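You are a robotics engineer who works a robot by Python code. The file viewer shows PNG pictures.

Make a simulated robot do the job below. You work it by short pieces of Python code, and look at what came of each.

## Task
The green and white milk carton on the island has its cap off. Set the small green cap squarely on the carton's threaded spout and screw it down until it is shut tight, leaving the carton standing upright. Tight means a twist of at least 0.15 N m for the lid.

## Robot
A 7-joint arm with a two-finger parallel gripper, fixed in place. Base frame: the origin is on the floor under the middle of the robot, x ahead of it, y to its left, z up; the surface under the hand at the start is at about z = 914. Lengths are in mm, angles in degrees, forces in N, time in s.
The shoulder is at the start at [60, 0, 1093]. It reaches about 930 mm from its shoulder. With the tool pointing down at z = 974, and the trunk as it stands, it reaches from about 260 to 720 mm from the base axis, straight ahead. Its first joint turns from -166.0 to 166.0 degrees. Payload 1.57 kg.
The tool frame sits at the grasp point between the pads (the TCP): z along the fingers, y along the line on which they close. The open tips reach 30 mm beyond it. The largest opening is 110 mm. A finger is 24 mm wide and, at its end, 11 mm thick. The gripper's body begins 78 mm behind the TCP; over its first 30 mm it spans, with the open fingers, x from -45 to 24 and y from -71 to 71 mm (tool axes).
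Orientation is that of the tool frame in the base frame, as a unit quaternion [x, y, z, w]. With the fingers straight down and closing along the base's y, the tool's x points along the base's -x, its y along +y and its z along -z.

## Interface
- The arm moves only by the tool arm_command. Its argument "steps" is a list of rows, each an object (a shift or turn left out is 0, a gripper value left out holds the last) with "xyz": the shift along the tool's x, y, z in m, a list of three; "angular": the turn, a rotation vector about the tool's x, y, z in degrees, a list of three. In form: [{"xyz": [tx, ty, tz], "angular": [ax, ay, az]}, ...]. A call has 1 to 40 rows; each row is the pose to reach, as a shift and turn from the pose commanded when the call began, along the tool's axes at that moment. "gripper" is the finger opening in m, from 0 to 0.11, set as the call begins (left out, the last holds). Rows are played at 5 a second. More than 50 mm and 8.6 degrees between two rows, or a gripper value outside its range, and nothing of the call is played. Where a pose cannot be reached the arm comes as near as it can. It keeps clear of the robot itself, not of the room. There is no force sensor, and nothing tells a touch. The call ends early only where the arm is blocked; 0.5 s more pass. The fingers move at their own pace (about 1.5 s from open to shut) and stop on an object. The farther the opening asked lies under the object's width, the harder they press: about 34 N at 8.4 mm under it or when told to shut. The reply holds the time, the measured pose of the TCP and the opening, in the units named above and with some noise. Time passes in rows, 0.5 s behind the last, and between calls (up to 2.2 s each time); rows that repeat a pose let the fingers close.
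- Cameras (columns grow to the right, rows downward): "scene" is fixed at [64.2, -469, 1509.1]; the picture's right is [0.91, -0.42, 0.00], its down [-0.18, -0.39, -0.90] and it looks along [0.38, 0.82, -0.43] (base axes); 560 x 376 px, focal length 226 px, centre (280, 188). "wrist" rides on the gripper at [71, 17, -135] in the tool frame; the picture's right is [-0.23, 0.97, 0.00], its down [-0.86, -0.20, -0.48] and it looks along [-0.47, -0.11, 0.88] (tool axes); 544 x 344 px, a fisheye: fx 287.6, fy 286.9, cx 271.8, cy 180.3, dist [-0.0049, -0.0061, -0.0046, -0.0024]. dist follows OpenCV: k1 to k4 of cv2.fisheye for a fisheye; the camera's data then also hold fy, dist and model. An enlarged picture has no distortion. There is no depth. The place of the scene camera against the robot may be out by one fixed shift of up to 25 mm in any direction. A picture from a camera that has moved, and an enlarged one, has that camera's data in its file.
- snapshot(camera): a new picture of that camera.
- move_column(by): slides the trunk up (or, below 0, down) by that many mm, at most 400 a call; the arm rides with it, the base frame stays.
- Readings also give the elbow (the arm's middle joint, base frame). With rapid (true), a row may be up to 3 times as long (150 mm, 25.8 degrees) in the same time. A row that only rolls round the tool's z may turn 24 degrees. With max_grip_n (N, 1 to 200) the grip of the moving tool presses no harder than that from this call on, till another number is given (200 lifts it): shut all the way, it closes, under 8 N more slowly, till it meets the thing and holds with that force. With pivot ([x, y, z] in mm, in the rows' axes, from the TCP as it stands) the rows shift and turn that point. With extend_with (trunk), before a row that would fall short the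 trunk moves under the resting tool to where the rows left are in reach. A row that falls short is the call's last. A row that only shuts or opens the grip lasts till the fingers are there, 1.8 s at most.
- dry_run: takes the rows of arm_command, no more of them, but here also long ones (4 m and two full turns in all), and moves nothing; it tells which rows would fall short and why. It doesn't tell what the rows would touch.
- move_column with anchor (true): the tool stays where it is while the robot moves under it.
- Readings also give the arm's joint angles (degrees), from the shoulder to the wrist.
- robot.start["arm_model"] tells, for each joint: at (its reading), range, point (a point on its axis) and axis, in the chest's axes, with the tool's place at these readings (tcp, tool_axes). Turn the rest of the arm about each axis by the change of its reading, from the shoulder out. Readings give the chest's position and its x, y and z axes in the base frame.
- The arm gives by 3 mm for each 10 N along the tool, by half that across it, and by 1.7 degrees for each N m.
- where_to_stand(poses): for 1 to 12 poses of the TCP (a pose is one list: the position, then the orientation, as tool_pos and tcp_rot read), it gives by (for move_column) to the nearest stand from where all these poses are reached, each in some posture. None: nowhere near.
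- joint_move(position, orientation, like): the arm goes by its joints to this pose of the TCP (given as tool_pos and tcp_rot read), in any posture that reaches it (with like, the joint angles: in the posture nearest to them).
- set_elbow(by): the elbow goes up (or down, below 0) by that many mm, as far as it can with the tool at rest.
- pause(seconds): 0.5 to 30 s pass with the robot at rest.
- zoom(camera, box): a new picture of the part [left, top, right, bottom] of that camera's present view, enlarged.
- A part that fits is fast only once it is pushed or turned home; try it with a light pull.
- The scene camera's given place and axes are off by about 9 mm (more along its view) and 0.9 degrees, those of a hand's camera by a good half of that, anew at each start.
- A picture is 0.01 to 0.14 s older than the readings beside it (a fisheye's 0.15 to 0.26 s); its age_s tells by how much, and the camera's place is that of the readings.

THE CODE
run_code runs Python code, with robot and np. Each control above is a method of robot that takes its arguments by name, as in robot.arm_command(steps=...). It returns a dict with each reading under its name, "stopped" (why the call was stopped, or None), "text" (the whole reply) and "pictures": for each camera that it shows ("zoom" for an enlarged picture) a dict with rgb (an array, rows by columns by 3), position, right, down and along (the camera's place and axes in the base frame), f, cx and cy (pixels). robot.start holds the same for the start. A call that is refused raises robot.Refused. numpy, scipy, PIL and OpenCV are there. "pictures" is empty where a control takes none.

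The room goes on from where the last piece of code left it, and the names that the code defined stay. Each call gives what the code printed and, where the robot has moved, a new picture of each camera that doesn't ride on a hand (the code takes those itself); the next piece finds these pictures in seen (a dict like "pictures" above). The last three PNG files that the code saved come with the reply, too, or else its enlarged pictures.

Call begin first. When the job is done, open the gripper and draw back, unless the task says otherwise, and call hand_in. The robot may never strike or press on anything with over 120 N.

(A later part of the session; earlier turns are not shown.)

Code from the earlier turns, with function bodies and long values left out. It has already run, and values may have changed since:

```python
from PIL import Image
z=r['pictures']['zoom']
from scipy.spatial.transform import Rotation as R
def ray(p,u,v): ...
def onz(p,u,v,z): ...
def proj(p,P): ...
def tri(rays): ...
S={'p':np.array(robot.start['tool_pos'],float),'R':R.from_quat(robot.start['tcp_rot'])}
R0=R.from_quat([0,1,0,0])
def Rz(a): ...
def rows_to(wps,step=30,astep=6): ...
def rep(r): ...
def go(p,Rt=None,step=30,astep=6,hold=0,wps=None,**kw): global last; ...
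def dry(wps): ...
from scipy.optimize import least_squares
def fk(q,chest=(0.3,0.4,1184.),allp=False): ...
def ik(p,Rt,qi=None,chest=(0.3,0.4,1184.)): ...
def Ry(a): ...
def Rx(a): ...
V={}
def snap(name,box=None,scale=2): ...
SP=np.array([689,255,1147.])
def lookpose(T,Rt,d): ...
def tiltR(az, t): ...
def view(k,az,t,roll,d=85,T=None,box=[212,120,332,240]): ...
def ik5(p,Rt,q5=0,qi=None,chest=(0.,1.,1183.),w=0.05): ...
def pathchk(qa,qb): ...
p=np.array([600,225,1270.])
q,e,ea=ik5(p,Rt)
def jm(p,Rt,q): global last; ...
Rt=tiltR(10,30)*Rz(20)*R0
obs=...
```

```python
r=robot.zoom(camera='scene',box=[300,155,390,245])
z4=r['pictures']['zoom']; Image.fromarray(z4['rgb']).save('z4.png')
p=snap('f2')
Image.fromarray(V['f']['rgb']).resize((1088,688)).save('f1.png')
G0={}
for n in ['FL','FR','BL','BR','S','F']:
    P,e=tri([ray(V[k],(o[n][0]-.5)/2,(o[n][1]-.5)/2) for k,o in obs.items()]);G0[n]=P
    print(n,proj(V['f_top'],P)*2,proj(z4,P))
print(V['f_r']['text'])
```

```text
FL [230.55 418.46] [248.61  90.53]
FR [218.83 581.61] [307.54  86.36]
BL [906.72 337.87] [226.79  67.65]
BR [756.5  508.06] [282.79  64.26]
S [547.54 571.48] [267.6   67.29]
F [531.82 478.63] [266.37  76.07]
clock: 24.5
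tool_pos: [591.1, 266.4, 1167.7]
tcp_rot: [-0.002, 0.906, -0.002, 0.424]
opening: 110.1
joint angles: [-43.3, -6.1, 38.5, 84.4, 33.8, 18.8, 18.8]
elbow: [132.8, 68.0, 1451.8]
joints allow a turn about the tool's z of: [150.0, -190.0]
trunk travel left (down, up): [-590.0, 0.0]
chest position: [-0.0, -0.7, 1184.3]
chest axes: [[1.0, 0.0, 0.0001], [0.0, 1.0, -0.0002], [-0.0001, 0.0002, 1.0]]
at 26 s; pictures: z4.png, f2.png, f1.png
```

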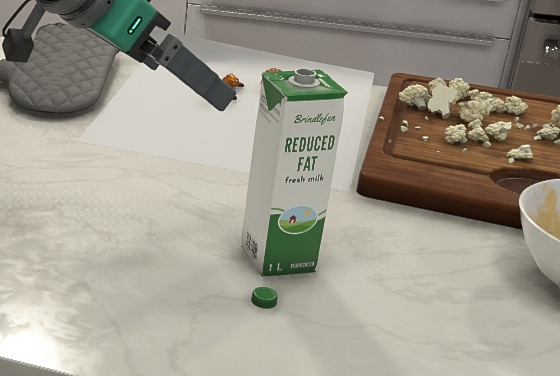

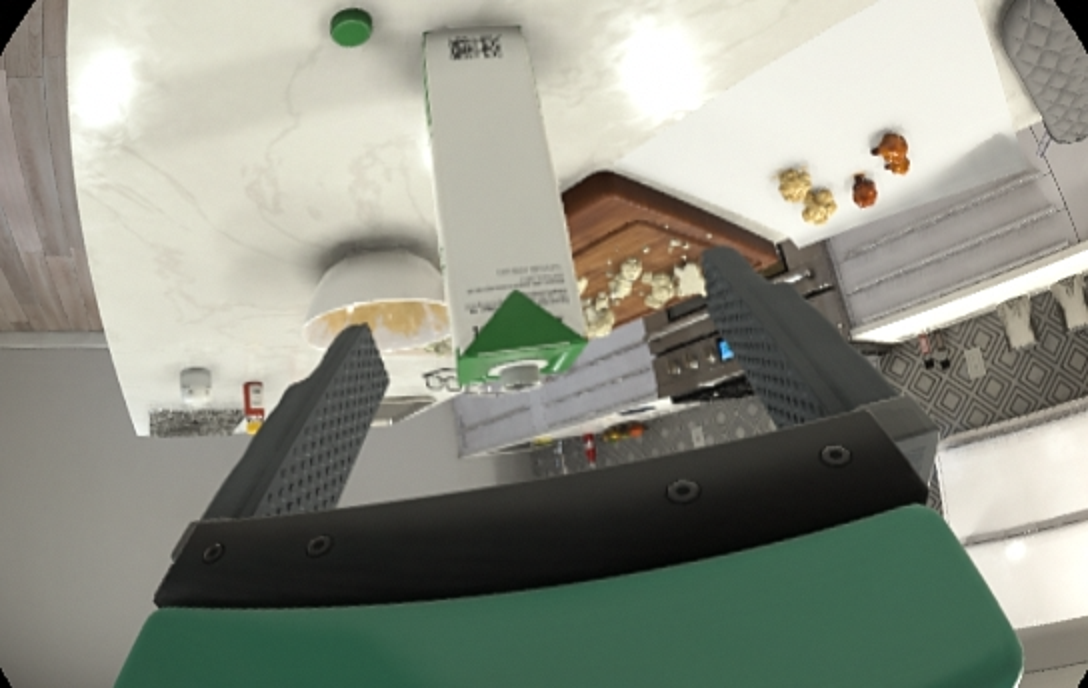

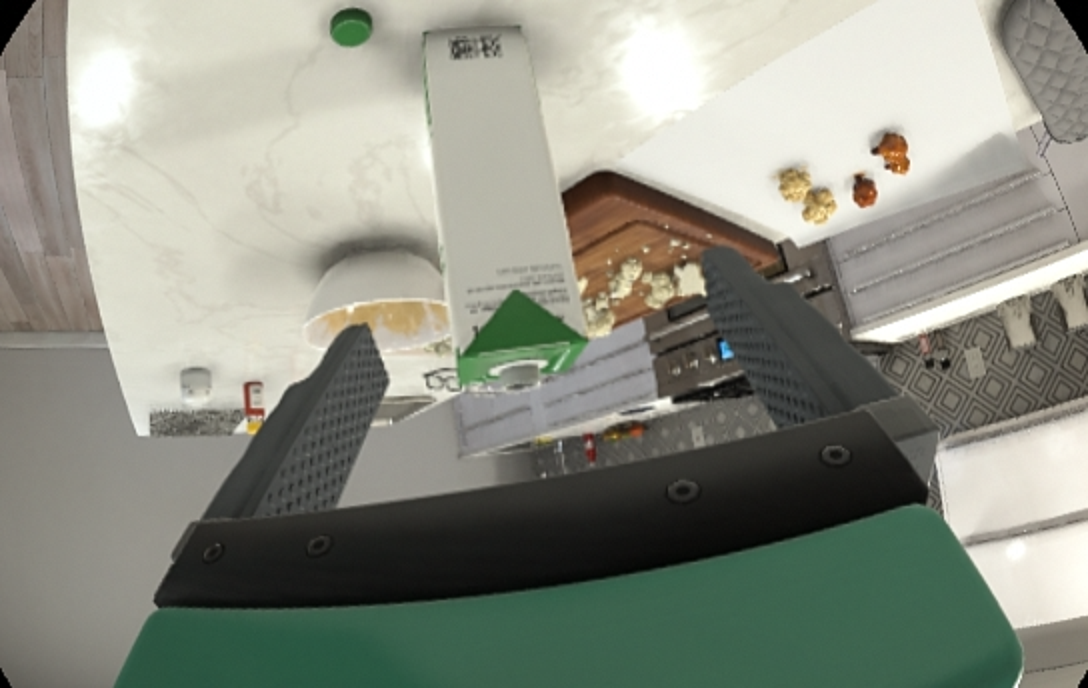

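```python
def camR(p): return np.array([p['right'],p['down'],p['along']],float).T
def corr(p,m,dv=None):
    q=dict(p);Rc=camR(p)
    u,_,vt=np.linalg.svd(Rc);Rc=u@vt
    pos=np.array(p['position'],float)+Rc@m[:3]
    Rn=Rc@R.from_rotvec(np.radians(m[3:6])).as_matrix()
    if dv is not None:
        piv=np.array(p['position'])+Rc@np.array([0,0,153.])
        dR=R.from_rotvec(np.radians(dv[3:6])).as_matrix()
        pos=piv+dR@(pos-piv)+dv[:3];Rn=dR@Rn
    q['position']=pos;q['right'],q['down'],q['along']=Rn.T
    return q
def carton(c,w=63.3,h=1138.5,hs=10.7,hf=0.8):
    x,y,a=c[:3];Rm=Rz(a);o=np.array([x,y,h])
    return dict(FL=o+Rm.apply([-w/2,-w/2,0]),FR=o+Rm.apply([w/2,-w/2,0]),BL=o+Rm.apply([-w/2,w/2,0]),BR=o+Rm.apply([w/2,w/2,0]),S=o+[0,0,hs],F=o+[0,0,hf])
obs2={'f_top':dict(FL=(165,533),BL=(744,460),FR=(168,657),BR=(645,595),S=(446,657),F=(434,577))}
keys=list(obs)+list(obs2)
def resid(x,show=False):
    m=x[:6];w,h,hs,hf=x[6:10];c1=x[10:13];c2=x[13:16];out=[]
    for i,k in enumerate(keys):
        dv=x[16+6*i:22+6*i]
        G=carton(c1 if k in obs else c2,w,h,hs,hf);o=obs.get(k) or obs2[k]
        pc=corr(V[k],m,dv)
        for n,(u,v) in o.items(): out+=list((proj(pc,G[n])-np.array([(u-.5)/2,(v-.5)/2]))/1.0)
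        out+=list(dv[:3]/0.4)+list(dv[3:]/0.1)
    out+=list(m[:3]/4)+list(m[3:]/0.4)
    return np.array(out)
x0=np.r_[np.zeros(6),63,1138,10,1,695,256,-16,740,243,-16,np.zeros(6*len(keys))]
s=least_squares(resid,x0)
sd=np.sqrt(np.diag(np.linalg.inv(s.jac.T@s.jac)))
print(s.cost,s.x[:16],sd[:16],sep='\n');print(s.x[16:].reshape(-1,6))
M=s.x[:6]
for n,a,b in [('fl',(220,276),(262,276)),('fr',(274,271),(316,271))]:print(n,onz(z,*a,914),onz(z4,*b,914))
print(tri([ray(corr(V['a_bot'],M),242/2,596/2),ray(corr(V['f'],M),351/2,29/2)]))
print(onz(corr(V['a_bot'],M),558/2,399/2,914),onz(corr(V['a_bot'],M),949/2,417/2,914))
```

```text
25.614447688038858
[   3.06    2.97   -5.19    0.83   -0.19   -0.13   65.06 1136.14   11.46
    1.13  696.2   256.96  -16.28  737.39  239.58  -16.4 ]
[0.84 0.91 2.75 0.13 0.18 0.19 0.82 1.55 0.21 0.15 0.61 0.34 0.23 2.33
 0.65 0.32]
[[ 0.49  0.21 -0.08  0.02  0.02 -0.04]
 [ 0.19 -0.1   0.53 -0.02 -0.05 -0.11]
 [-0.55 -0.14 -0.28 -0.02  0.08  0.05]
 [-0.7  -0.01 -0.5  -0.    0.1   0.09]
 [ 0.57  0.03  0.35  0.02 -0.06  0.01]
 [ 0.   -0.   -0.01 -0.03  0.08 -0.  ]]
fl [647.9  235.69 914.  ] [690.63 216.09 914.  ]
fr [709.31 218.52 914.  ] [752.41 198.76 914.  ]
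(array([673.64, 176.07, 918.44]), [0.7594009595087406, 0.7594009595088208])
[655.73 234.38 914.  ] [673.72 296.56 914.  ]
at 26 s; pictures: none, as the robot has not moved
```

```python
pa=corr(V['a'],M)
for uv in [(305,2),(250,110),(205,260),(175,420)]: print(onz(pa,uv[0]/2,uv[1]/2,914))
ps=robot.start['pictures']['scene']
for uv in [(215,226),(300,246),(400,270),(555,305),(232,190),(222,212),(298,192),(363,200)]: print(uv,onz(ps,*uv,914))
for xy in [(620,260),(600,270),(590,250),(610,230),(640,240)]:
    for zz in (1168,1220):
        print(xy,zz,ik5(np.array([*xy,zz]),R0))
for t in (45,60,70):
    Rg=tiltR(-16.4,t)*Rz(-16.4)*R0
    for p_ in [(737,240,1075),(660,263,1085),(600,260,1075)]:
        print(t,p_,ik5(np.array(p_),Rg,qi=last['joint angles']))
```

```text
[486.43  90.9  914.  ]
[552.13  15.19 914.  ]
[664.36 -94.31 914.  ]
[ 837.39 -264.42  914.  ]
(215, 226) [149.27 420.86 914.  ]
(300, 246) [431.69 141.74 914.  ]
(400, 270) [ 685.84 -112.79  914.  ]
(555, 305) [ 983.77 -397.9   914.  ]
(232, 190) [308.58 754.1  914.  ]
(222, 212) [202.67 528.06 914.  ]
(298, 192) [655.27 565.71 914.  ]
(363, 200) [932.64 330.66 914.  ]
(620, 260) 1168 (array([-24.81,  37.33,  24.51,  24.23,  -0.1 ,  93.94,  24.92]), np.float64(1.865033835955305e-06), np.float64(0.00015187023373853254))
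(620, 260) 1220 (array([-24.82,  46.29,  14.64,  14.63,  -0.03, 104.45,  24.85]), np.float64(6.575516984230322e-08), np.float64(1.0289373623806538e-05))
(600, 270) 1168 (array([-26.46,  30.78,  29.8 ,  27.57,  -0.21,  91.86,  26.67]), np.float64(1.3181793798602108e-05), np.float64(0.0006484835014474367))
(600, 270) 1220 (array([-26.48,  36.73,  21.43,  21.41,  -0.04, 100.44,  26.52]), np.float64(1.090456741484783e-07), np.float64(2.0298828718079773e-05))
(590, 250) 1168 (array([-25.21,  24.33,  31.41,  35.65,   0.27,  88.61,  24.94]), np.float64(2.4286140697678752e-05), np.float64(0.0011220972687028884))
(590, 250) 1220 (array([-25.17,  27.92,  27.45,  27.41,  -0.06,  97.23,  25.22]), np.float64(2.6165874702940616e-07), np.float64(4.409654142582086e-05))
(610, 230) 1168 (array([-22.66,  29.03,  25.73,  36.15,   0.35,  89.1 ,  22.3 ]), np.float64(6.782978444181453e-05), np.float64(0.002247725482136099))
(610, 230) 1220 (array([-22.61,  32.71,  24.2 ,  24.18,  -0.04,  98.92,  22.65]), np.float64(1.616865261916224e-07), np.float64(2.8935102122994963e-05))
(640, 240) 1168 (array([-22.39,  43.08,  20.39,  20.31,  -0.07,  96.23,  22.46]), np.float64(5.973445317983167e-07), np.float64(6.086035189732785e-05))
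(640, 240) 1220 (array([-22.4 ,  61.76,  -0.97,   9.12,  -0.02, 110.09,  22.42]), np.float64(0.00020328799028881508), np.float64(3.191079949795907e-05))
45 (737, 240, 1075) (array([-33.84,  50.81,  -9.33,  75.47,  36.92,  25.18,  22.63]), np.float64(0.008656468006488225), np.float64(0.005672621475198206))
45 (660, 263, 1085) (array([-40.87,  40.4 ,  -8.34,  90.51,  40.25,  22.96,  29.45]), np.float64(0.009021057612210028), np.float64(0.005825517214418795))
45 (600, 260, 1075) (array([-45.4 ,  32.82,  -6.87, 103.07,  41.49,  19.82,  36.13]), np.float64(0.008850825590475701), np.float64(0.0056979549770700315))
60 (737, 240, 1075) (array([-37.71,  47.57,  -1.03,  79.15,  44.91,   6.31,  28.39]), np.float64(0.009586939174303689), np.float64(0.0060891237227081755))
60 (660, 263, 1085) (array([-45.59,  39.42,  -0.92,  92.52,  50.29,   6.33,  35.65]), np.float64(0.01078462894455338), np.float64(0.006596158817176487))
60 (600, 260, 1075) (array([-50.95,  32.94,   1.69, 102.98,  53.38,   5.21,  43.19]), np.float64(0.011197347084099082), np.float64(0.006789377289730694))
70 (737, 240, 1075) (array([-39.84,  30.65,  47.23,  45.39,  51.38,  -0.02,  27.12]), np.float64(0.012169678318828009), np.float64(0.006835885343733253))
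70 (660, 263, 1085) (array([-48.1 ,  21.95,  45.69,  62.17,  58.02,   0.22,  35.29]), np.float64(0.013668596772365621), np.float64(0.007420925252076327))
70 (600, 260, 1075) (array([-53.85,  15.14,  48.13,  73.24,  62.18,   0.29,  43.05]), np.float64(0.014348681490320052), np.float64(0.007711338186263984))
at 26 s; pictures: none, as the robot has not moved
```

```python
SP=np.array([737.4,239.6,1147.6])
go((600,255,1210),tiltR(0,40)*R0)
view('g',10,28,0,d=100)
```

```text
t 26.4 pos [598.2, 255.6, 1209.1] err [-1.8  0.6 -0.9] rerr [ 0.24 -0.13  0.33] open 110.1 J [-38.3, -2.5, 31.6, 76.8, 29.5, 36.6, 12.4] stopped None
t 27.7 pos [655.2, 246.2, 1204.8] err [-0.3   1.81  0.02] rerr [-0.25 -0.1   0.05] open 110.1 J [-27.0, 13.8, 24.6, 59.7, 13.8, 54.2, 13.8] stopped None
at 28 s; pictures: scene, g_top.png
```

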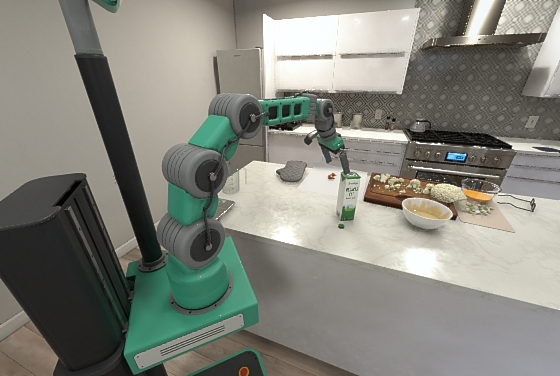

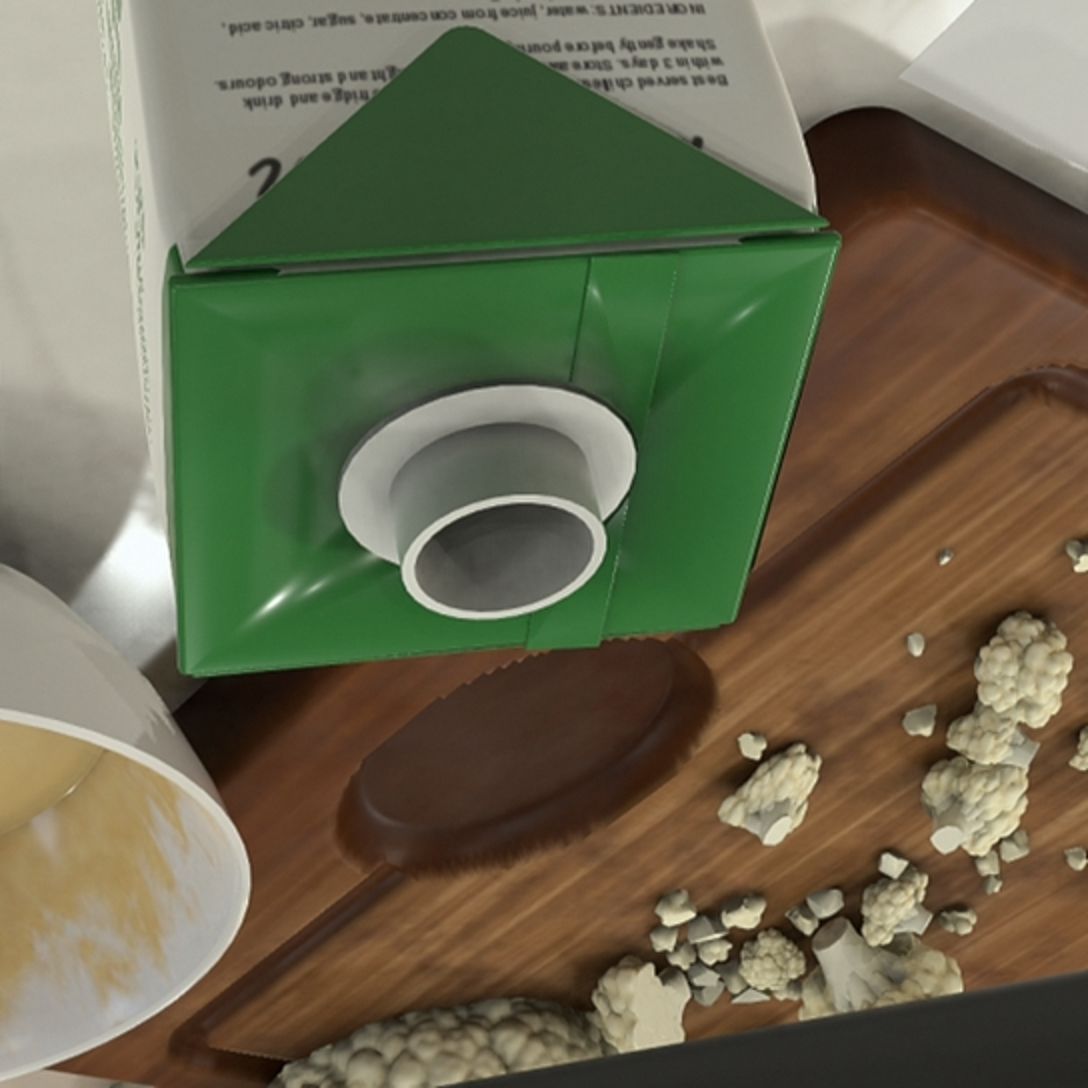

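```python
obs2['g_top']=dict(FL=(173,282),BL=(839,235),BR=(736,623),FR=(182,674),S=(504,556),F=(488,478))
keys=list(obs)+list(obs2)
x0=np.r_[s.x[:16],np.zeros(6*len(keys))]
s=least_squares(resid,x0)
sd=np.sqrt(np.diag(np.linalg.inv(s.jac.T@s.jac)))
print(s.cost,s.x[:16],sd[:16],sep='\n');M=s.x[:6];GEO=s.x[6:10]
C=s.x[13:15];A=s.x[15]
ux=Rz(A).apply([1,0,0])
Rg=tiltR(A,60)*Rz(A)*R0
pg=np.array([*C,1070.]);ppre=pg-105*ux
wps=[((610,270,1170),tiltR(-5,45)*Rz(-8)*R0),(ppre,Rg)]
dry(wps+[(pg,Rg),(pg+[0,0,8],Rg),((620,255,1078),Rg)])
go(None,wps=wps,step=20,astep=5,hold=2)
p=snap('h')
r=robot.zoom(camera='scene',box=[290,150,390,245]);Image.fromarray(r['pictures']['zoom']['rgb']).save('z5.png')
```

```text
30.044515334303966
[   3.13    2.06   -7.16    0.86   -0.2    -0.02   66.13 1133.82   11.61
    1.09  697.1   257.38  -16.38  741.86  239.    -16.38]
[0.82 0.76 2.57 0.12 0.18 0.17 0.64 1.11 0.17 0.14 0.46 0.28 0.22 0.96
 0.43 0.26]
every row is in reach
t 30.3 pos [641.5, 268.6, 1070.5] err [ 0.38 -0.    0.5 ] rerr [-0.18  0.16 -0.06] open 110.1 J [-47.9, 20.4, 40.3, 67.9, 52.3, 9.3, 34.5] stopped None
at 30 s; pictures: scene, h.png, z5.png
```

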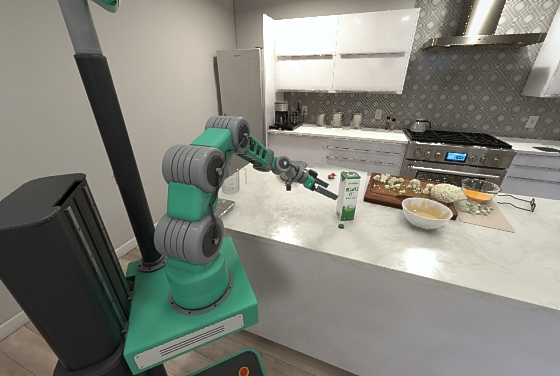

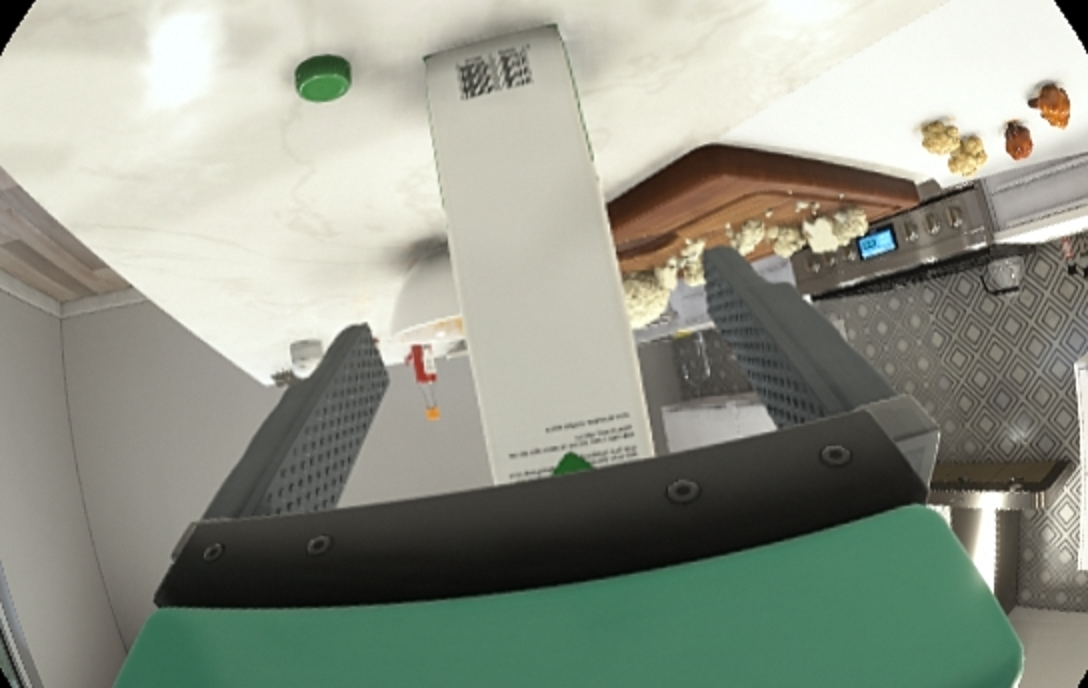

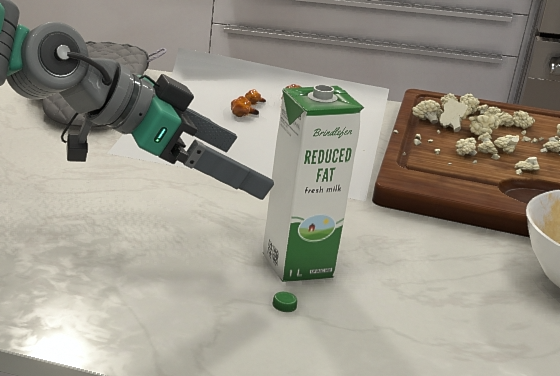

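```python
ph=corr(V['h'],M)
print(onz(ph,424/2,58/2,914),onz(ph,556/2,23/2,914))
G=carton([*C,A],*GEO);print(G['FL'],G['BL'])
go(pg,Rg,step=12,hold=2)
p=snap('i')
r=robot.zoom(camera='scene',box=[290,150,390,245]);Image.fromarray(r['pictures']['zoom']['rgb']).save('z5.png')
```

```text
[701.32 216.83 914.  ] [718.35 279.16 914.  ]
[ 700.81  216.6  1133.82] [ 719.46  280.04 1133.82]
t 32.6 pos [741.4, 239.9, 1070.0] err [-0.46  0.9   0.  ] rerr [-0.26  0.27 -0.13] open 110.1 J [-37.5, 34.3, 32.8, 53.9, 45.2, 9.7, 24.8] stopped None
at 33 s; pictures: scene, i.png, z5.png
```

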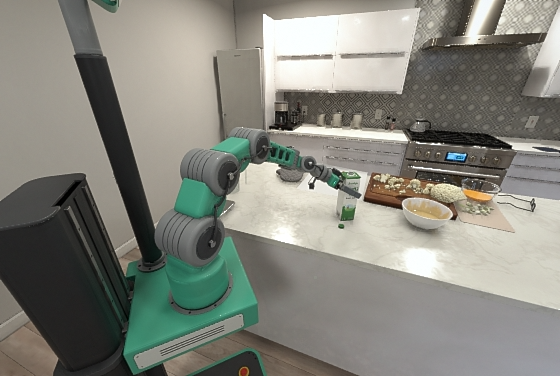

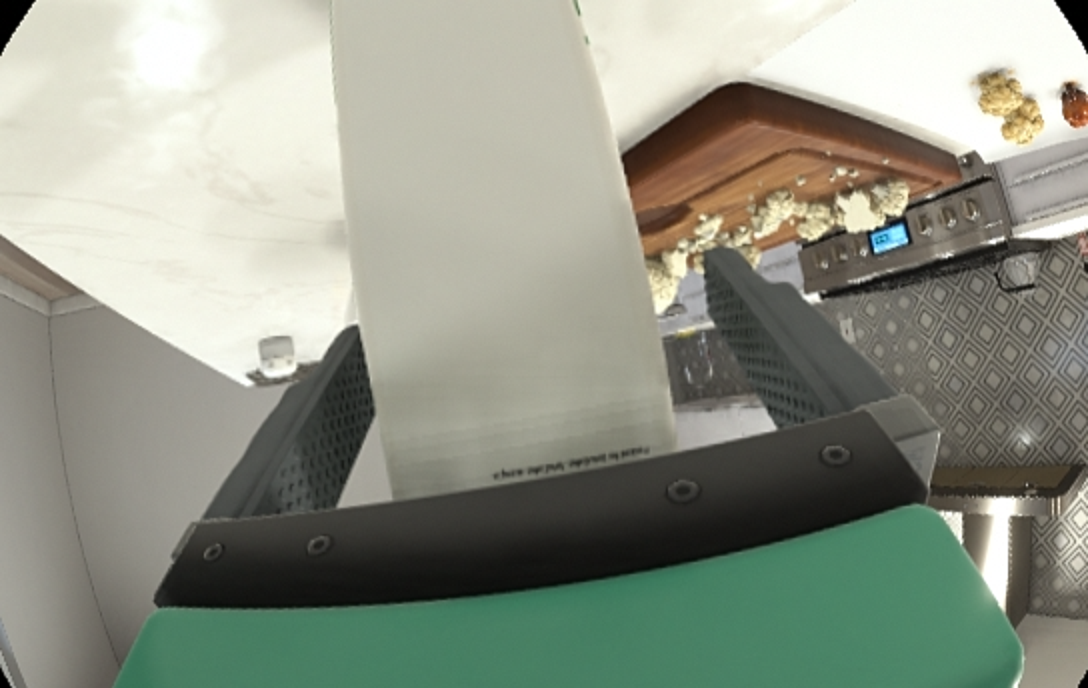

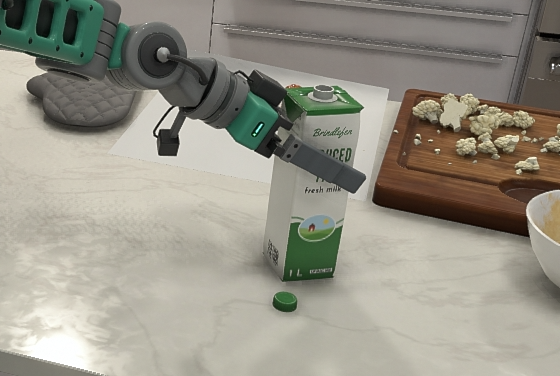

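```python
def grip(g,n=None,rows=6):
    global last
    kw={} if n is None else dict(max_grip_n=n)
    r=robot.arm_command(steps=[{'xyz':[0,0,0]}]*rows,gripper=g,**kw);last=r;rep(r);return r
def sz(name,box=[290,150,390,245],scale=2):
    r=robot.zoom(camera='scene',box=box);p=r['pictures']['zoom'];V[name]=p
    im=Image.fromarray(p['rgb']);im.resize((im.width*scale,im.height*scale),Image.BICUBIC).save(name+'.png');return p
grip(0.08,15,4)
grip(0.0,15,8)
sz('z5')
go(pg+[0,0,10],Rg,step=3,hold=2)
sz('z6')
```

```text
t 35.6 pos [741.8, 239.7, 1069.8] err [-0.06  0.7  -0.2 ] rerr [ 0.1  -0.04  0.1 ] open 81.0 J [-37.4, 34.1, 33.0, 54.1, 45.0, 9.5, 25.1] stopped None
t 38.2 pos [741.1, 237.4, 1068.7] err [-0.76 -1.6  -1.3 ] rerr [ 0.06 -0.03 -0.05] open 67.7 J [-37.4, 34.1, 33.0, 54.1, 45.0, 9.4, 25.1] stopped None
t 40.1 pos [741.7, 238.7, 1080.0] err [-0.16 -0.3   0.  ] rerr [0.03 0.23 0.04] open 67.7 J [-37.4, 33.1, 32.7, 54.5, 45.2, 10.1, 24.4] stopped None
at 40 s; pictures: scene, z5.png, z6.png
```

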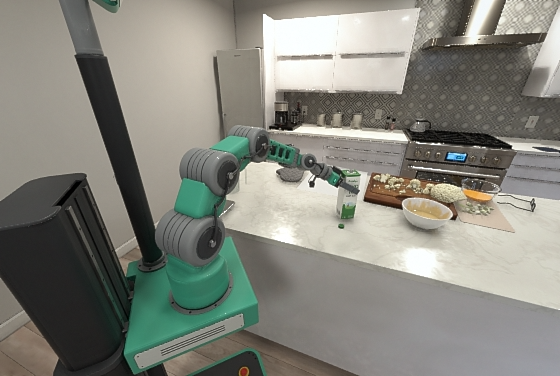

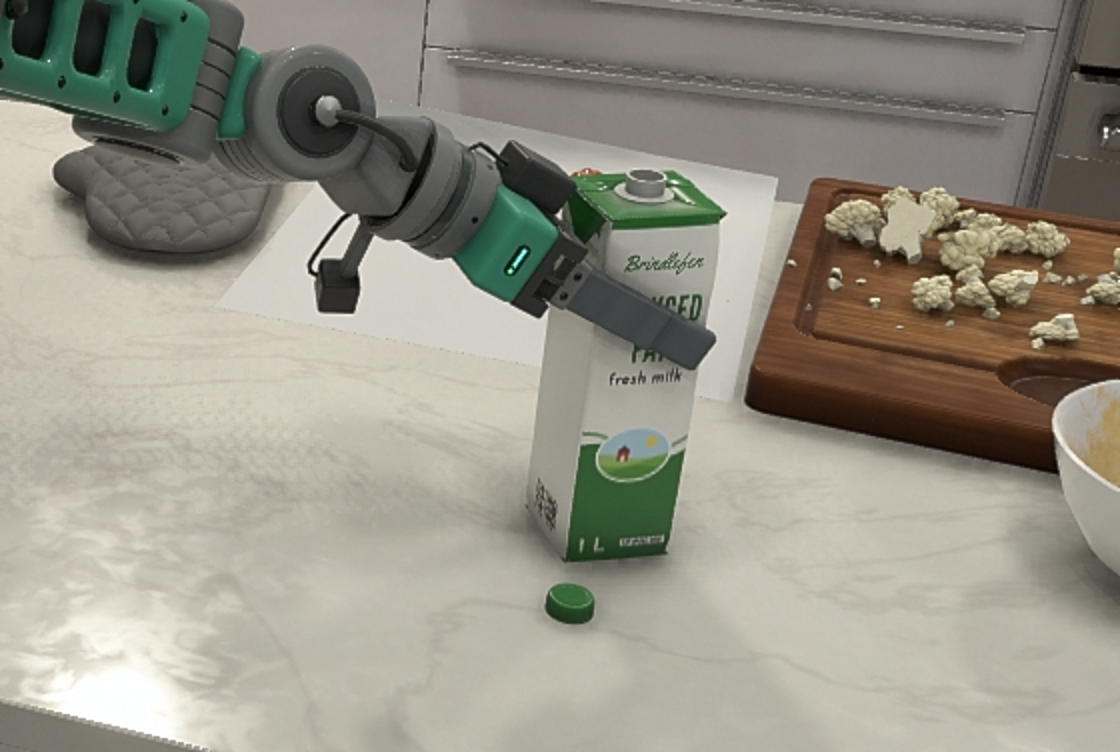

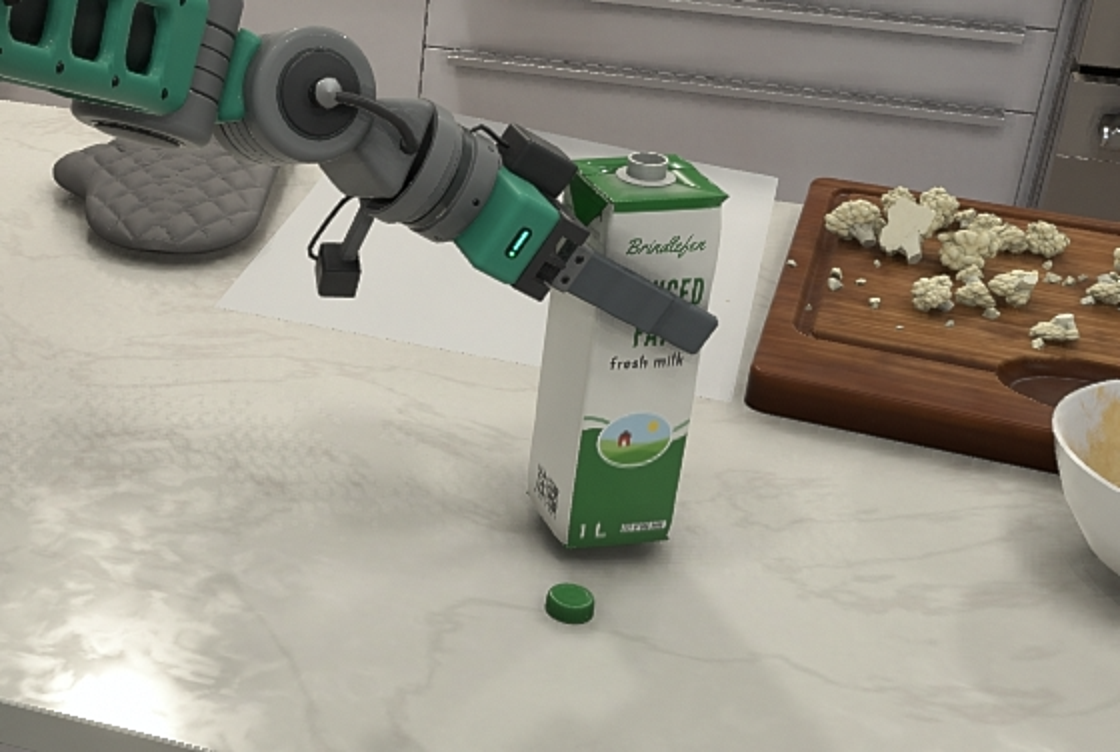

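```python
pw=np.array([592,295,1070.])
dry([(pw+[0,0,10],Rg),(pw,Rg)])
print(ik5(np.array([592,295,1215]),R0),ik5(np.array([592,295,1165]),R0))
go(pw+[0,0,10],Rg,step=6,hold=3)
go(pw+[0,0,-0.5],Rg,step=1.5,hold=3)
sz('z6',[260,150,380,245])
```

```text
every row is in reach
(array([-28.93,  38.52,  20.5 ,  20.49,  -0.04, 100.49,  28.97]), np.float64(1.0967602272192643e-07), np.float64(1.975166765331115e-05)) (array([-28.91,  32.62,  28.52,  26.83,  -0.19,  92.04,  29.1 ]), np.float64(1.031796196563795e-05), np.float64(0.0005371720083859018))
t 46.2 pos [591.8, 294.8, 1079.9] err [-0.2 -0.2 -0.1] rerr [ 0.09  0.22 -0.06] open 67.7 J [-54.7, 16.7, 41.0, 71.8, 56.9, 12.1, 37.9] stopped None
t 48.3 pos [590.6, 294.2, 1069.2] err [-1.4 -0.8 -0.3] rerr [-0.1  -0.01 -0.01] open 67.7 J [-54.8, 17.6, 41.4, 71.5, 56.8, 11.5, 38.9] stopped None
at 48 s; pictures: scene, z6.png
```

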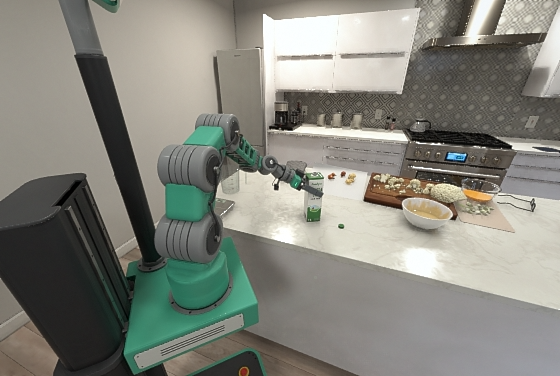

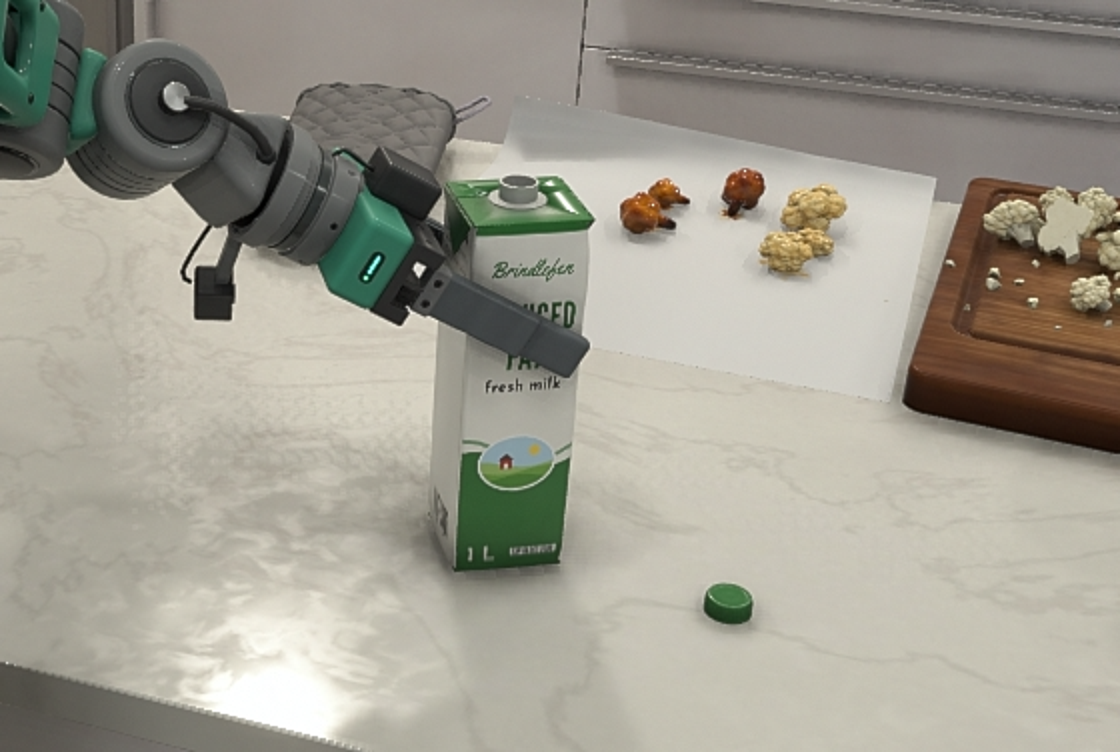

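```python
grip(0.11,None,7)
pb=pw-100*Rg.apply([0,0,1])
wps=[(pb,Rg),((520,300,1220),tiltR(0,35)*R0)]
dry(wps)
go(None,wps=wps,step=15,astep=5)
SP=np.array([592,295,1145.5])
Rt=tiltR(25,10)*R0
go((555,300,1225),Rt,hold=3)
snap('j_top',[212,110,332,230]);snap('j')
```

```text
t 51.1 pos [590.7, 293.9, 1068.9] err [-1.3 -1.1 -0.6] rerr [-0.   -0.02  0.04] open 110.4 J [-54.8, 17.7, 41.4, 71.4, 56.8, 11.4, 38.9] stopped None
every row is in reach
t 54.4 pos [519.6, 300.1, 1220.8] err [-0.4  0.1  0.8] rerr [ 0.01 -0.17  0.36] open 110.4 J [-49.2, -5.6, 29.8, 79.4, 37.8, 44.9, 14.5] stopped None
t 56.1 pos [555.8, 301.5, 1224.7] err [ 0.8  1.5 -0.3] rerr [-0.21 -0.   -0.02] open 110.4 J [-32.9, 16.0, 21.3, 54.1, 7.8, 78.8, 25.2] stopped None
at 56 s; pictures: scene, j_top.png, j.png
```

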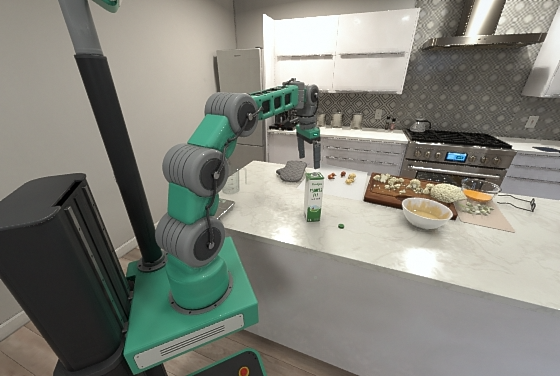

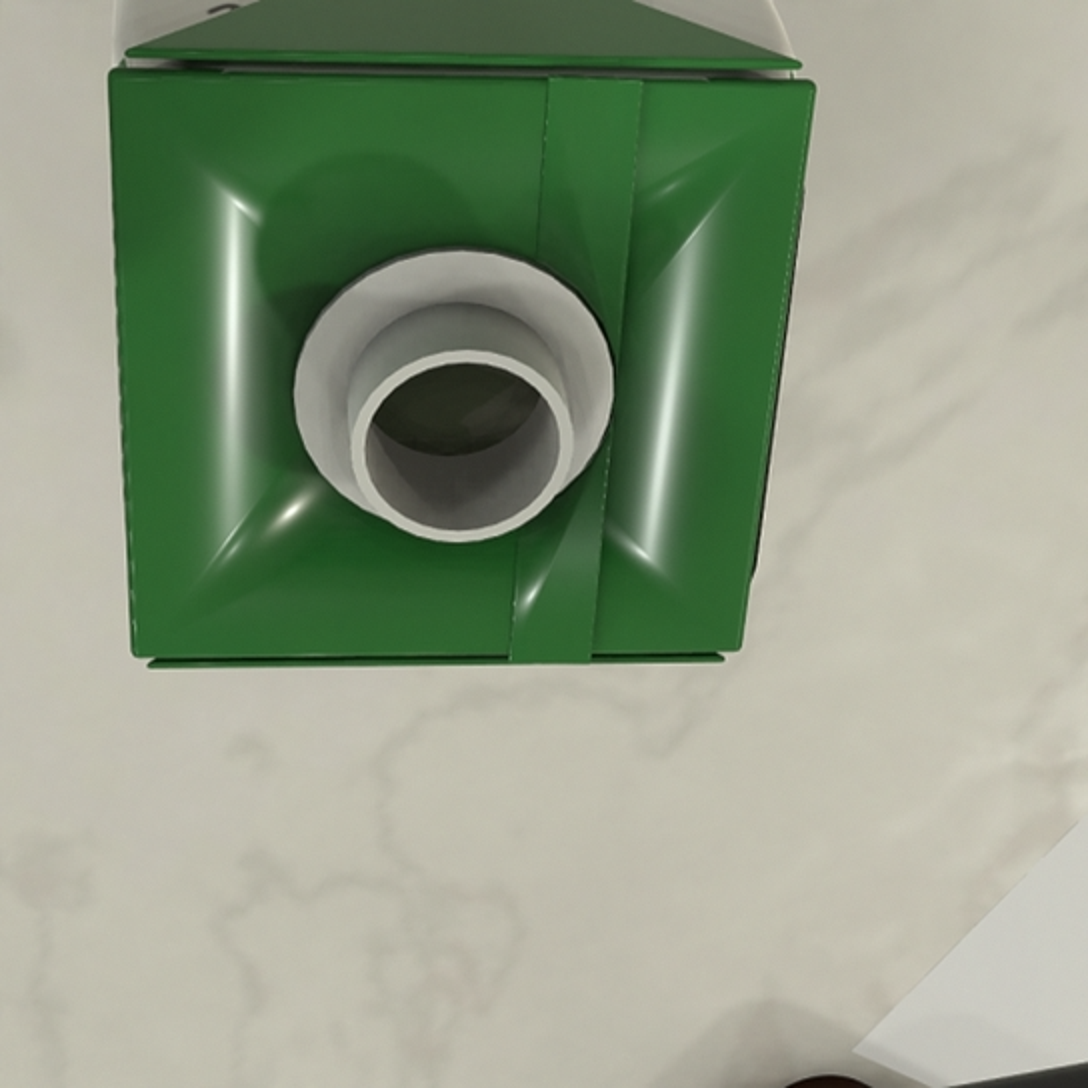

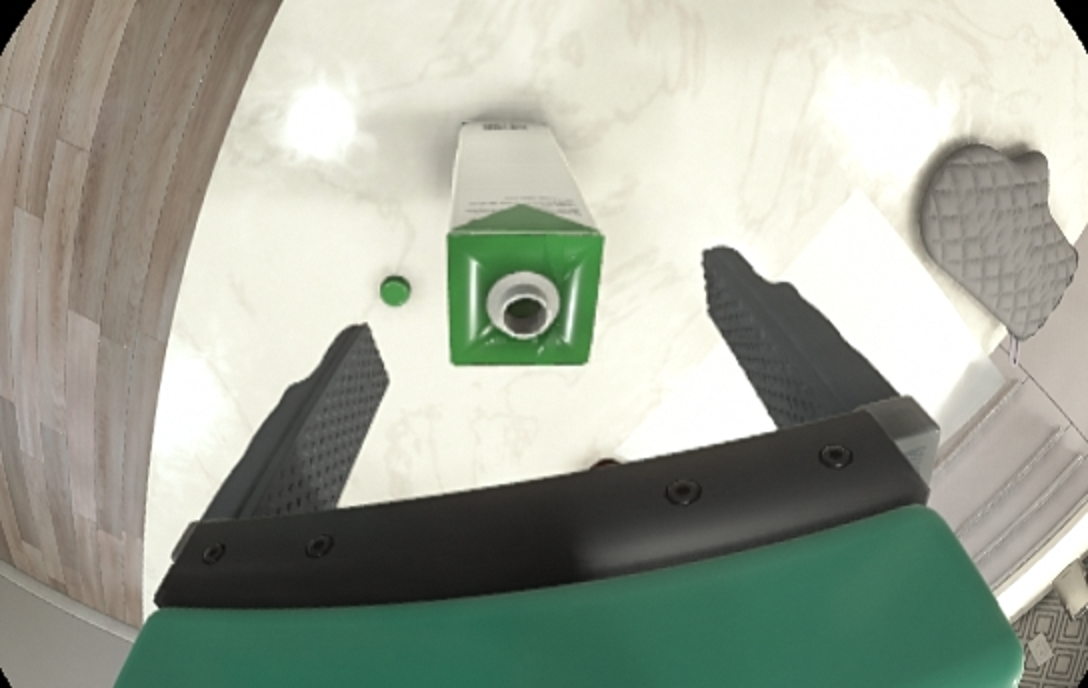

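```python
def roll(a,step=15,dz=0,hold=2,**kw):
    # a>0: clockwise from above (about tool +z); dz>0: along the tool (down)
    global last
    n=max(1,int(np.ceil(abs(a)/step)))
    rows=[{'xyz':[0,0,dz/1000*i/n],'angular':[0,0,a*i/n]} for i in range(1,n+1)]
    rows+=[rows[-1]]*hold
    r=robot.arm_command(steps=rows,**kw)
    S['p']=S['p']+S['R'].apply([0,0,dz]);S['R']=S['R']*Rz(a);last=r;rep(r)
    if r['stopped'] or 'reach' in r['text']: print(r['text'])
    return r
go((592,295,1200),R0,step=10,astep=3,hold=3)
BX=[200,70,330,200]
snap('k_top',BX)
roll(-90)
snap('l_top',BX)
roll(-80)
snap('m_top',BX)
```

```text
t 57.8 pos [593.8, 294.2, 1200.1] err [ 1.8 -0.8  0.1] rerr [ 0.11  0.11 -0.11] open 110.4 J [-28.9, 41.7, 3.3, 42.0, -0.1, 93.0, 29.1] stopped None
t 60.6 pos [593.5, 294.6, 1200.3] err [ 1.5 -0.4  0.3] rerr [0.   0.16 0.  ] open 110.4 J [-28.9, 44.3, -2.7, 46.0, -0.3, 92.5, -60.7] stopped None
t 62.4 pos [593.6, 294.5, 1200.2] err [ 1.6 -0.5  0.2] rerr [-0.01 -0.11  0.13] open 110.4 J [-28.8, 45.8, -6.5, 48.2, -1.6, 92.4, -139.7] stopped None
at 62 s; pictures: scene, k_top.png, l_top.png, m_top.png
```

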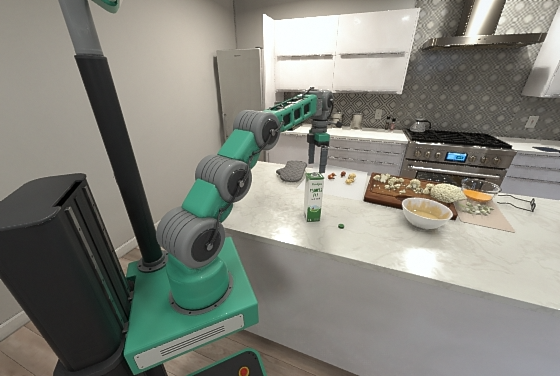

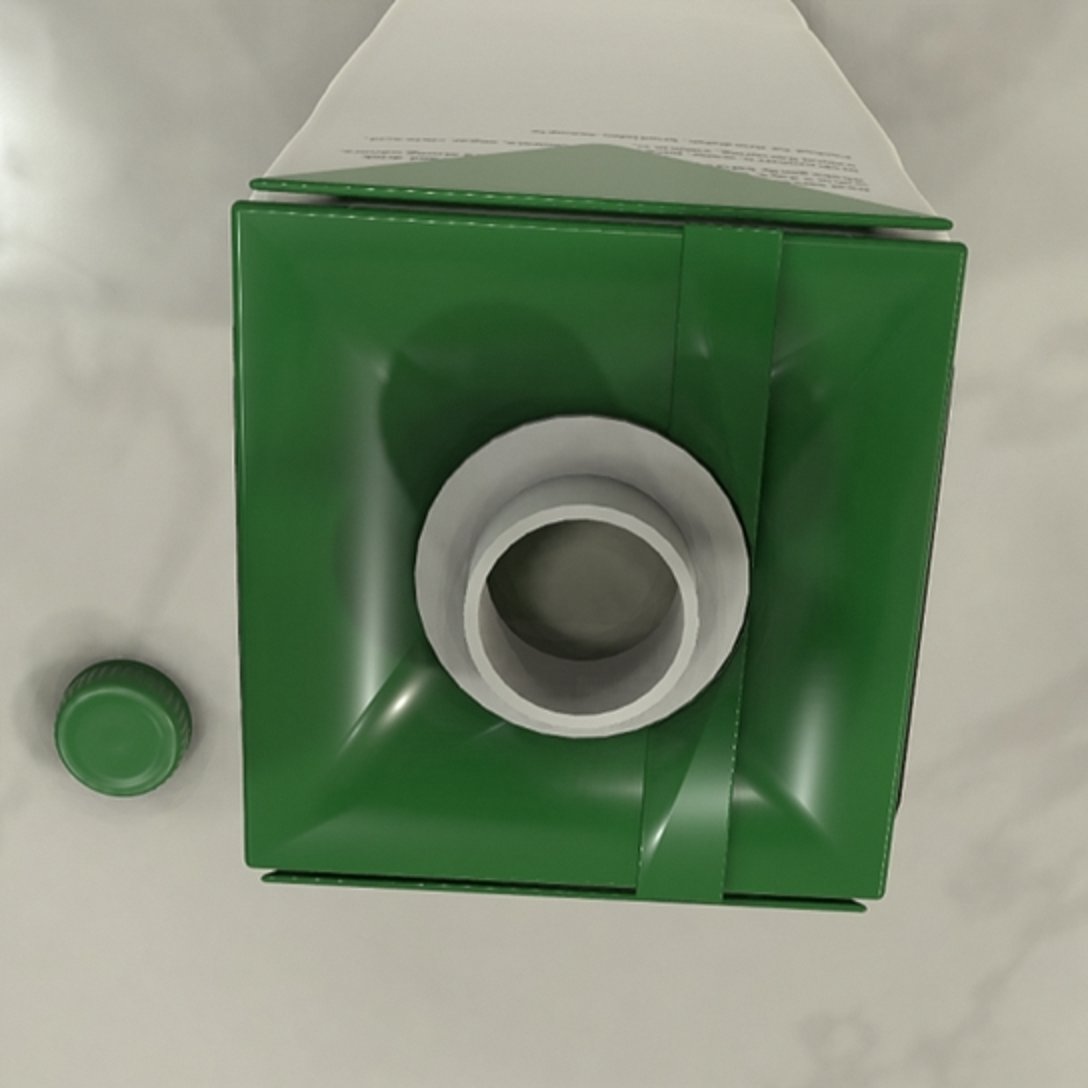

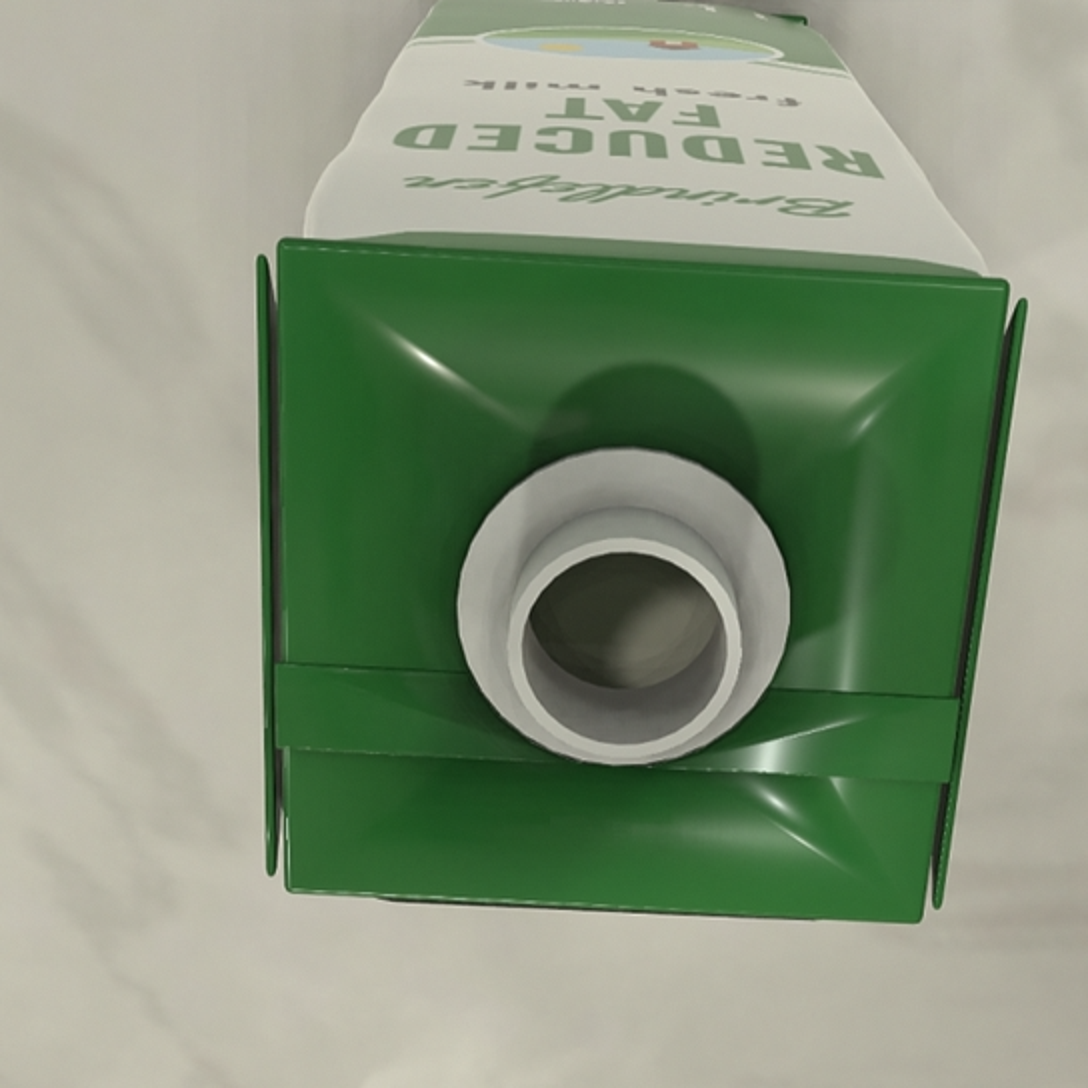

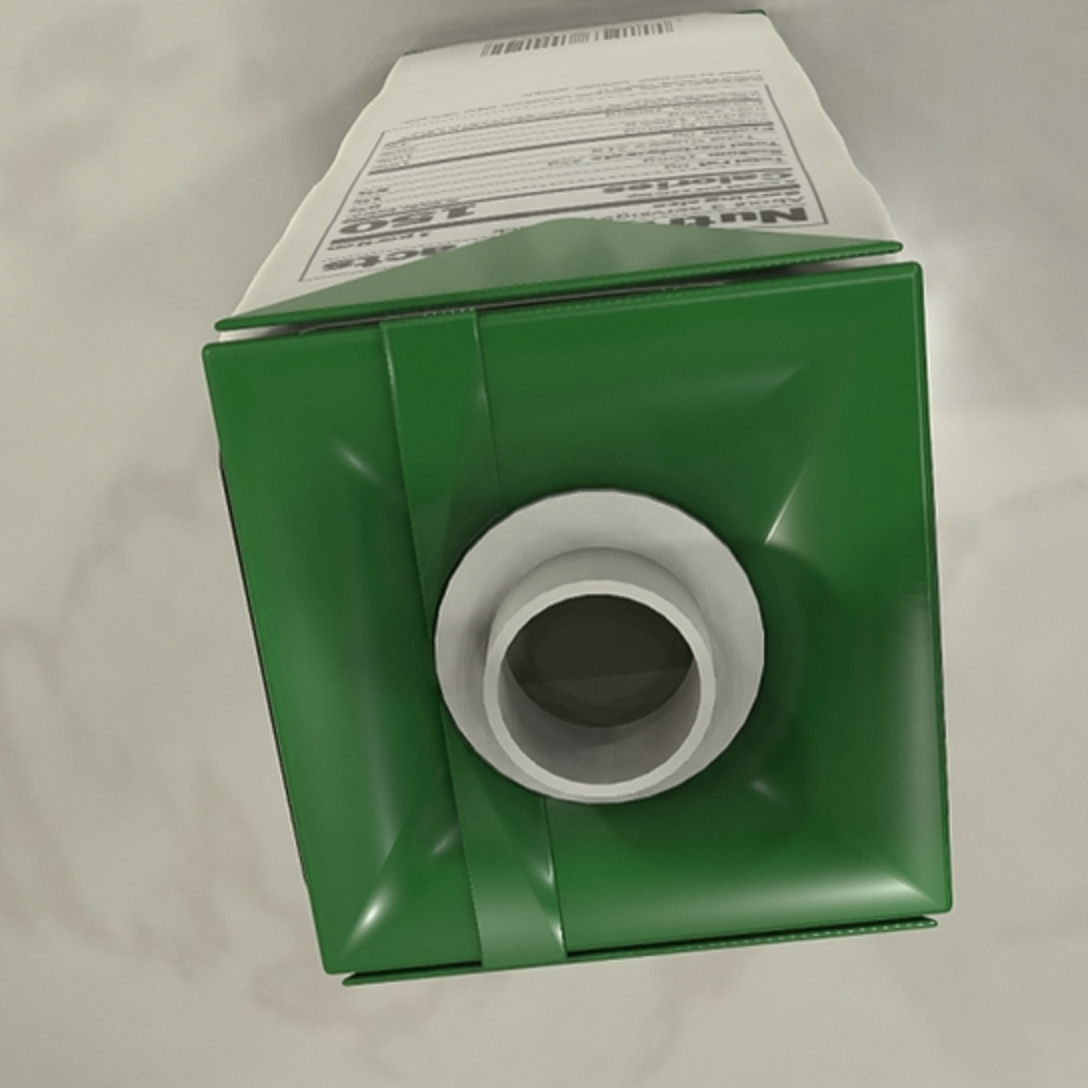

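```python
roll(260,step=20)
snap('n_top',BX)
```

```text
t 66.3 pos [591.8, 294.9, 1199.8] err [-0.2 -0.1 -0.2] rerr [0.08 0.24 0.  ] open 110.4 J [-29.1, 48.8, -11.7, 49.9, 1.5, 93.3, 117.7] stopped None
at 66 s; pictures: scene, n_top.png
```

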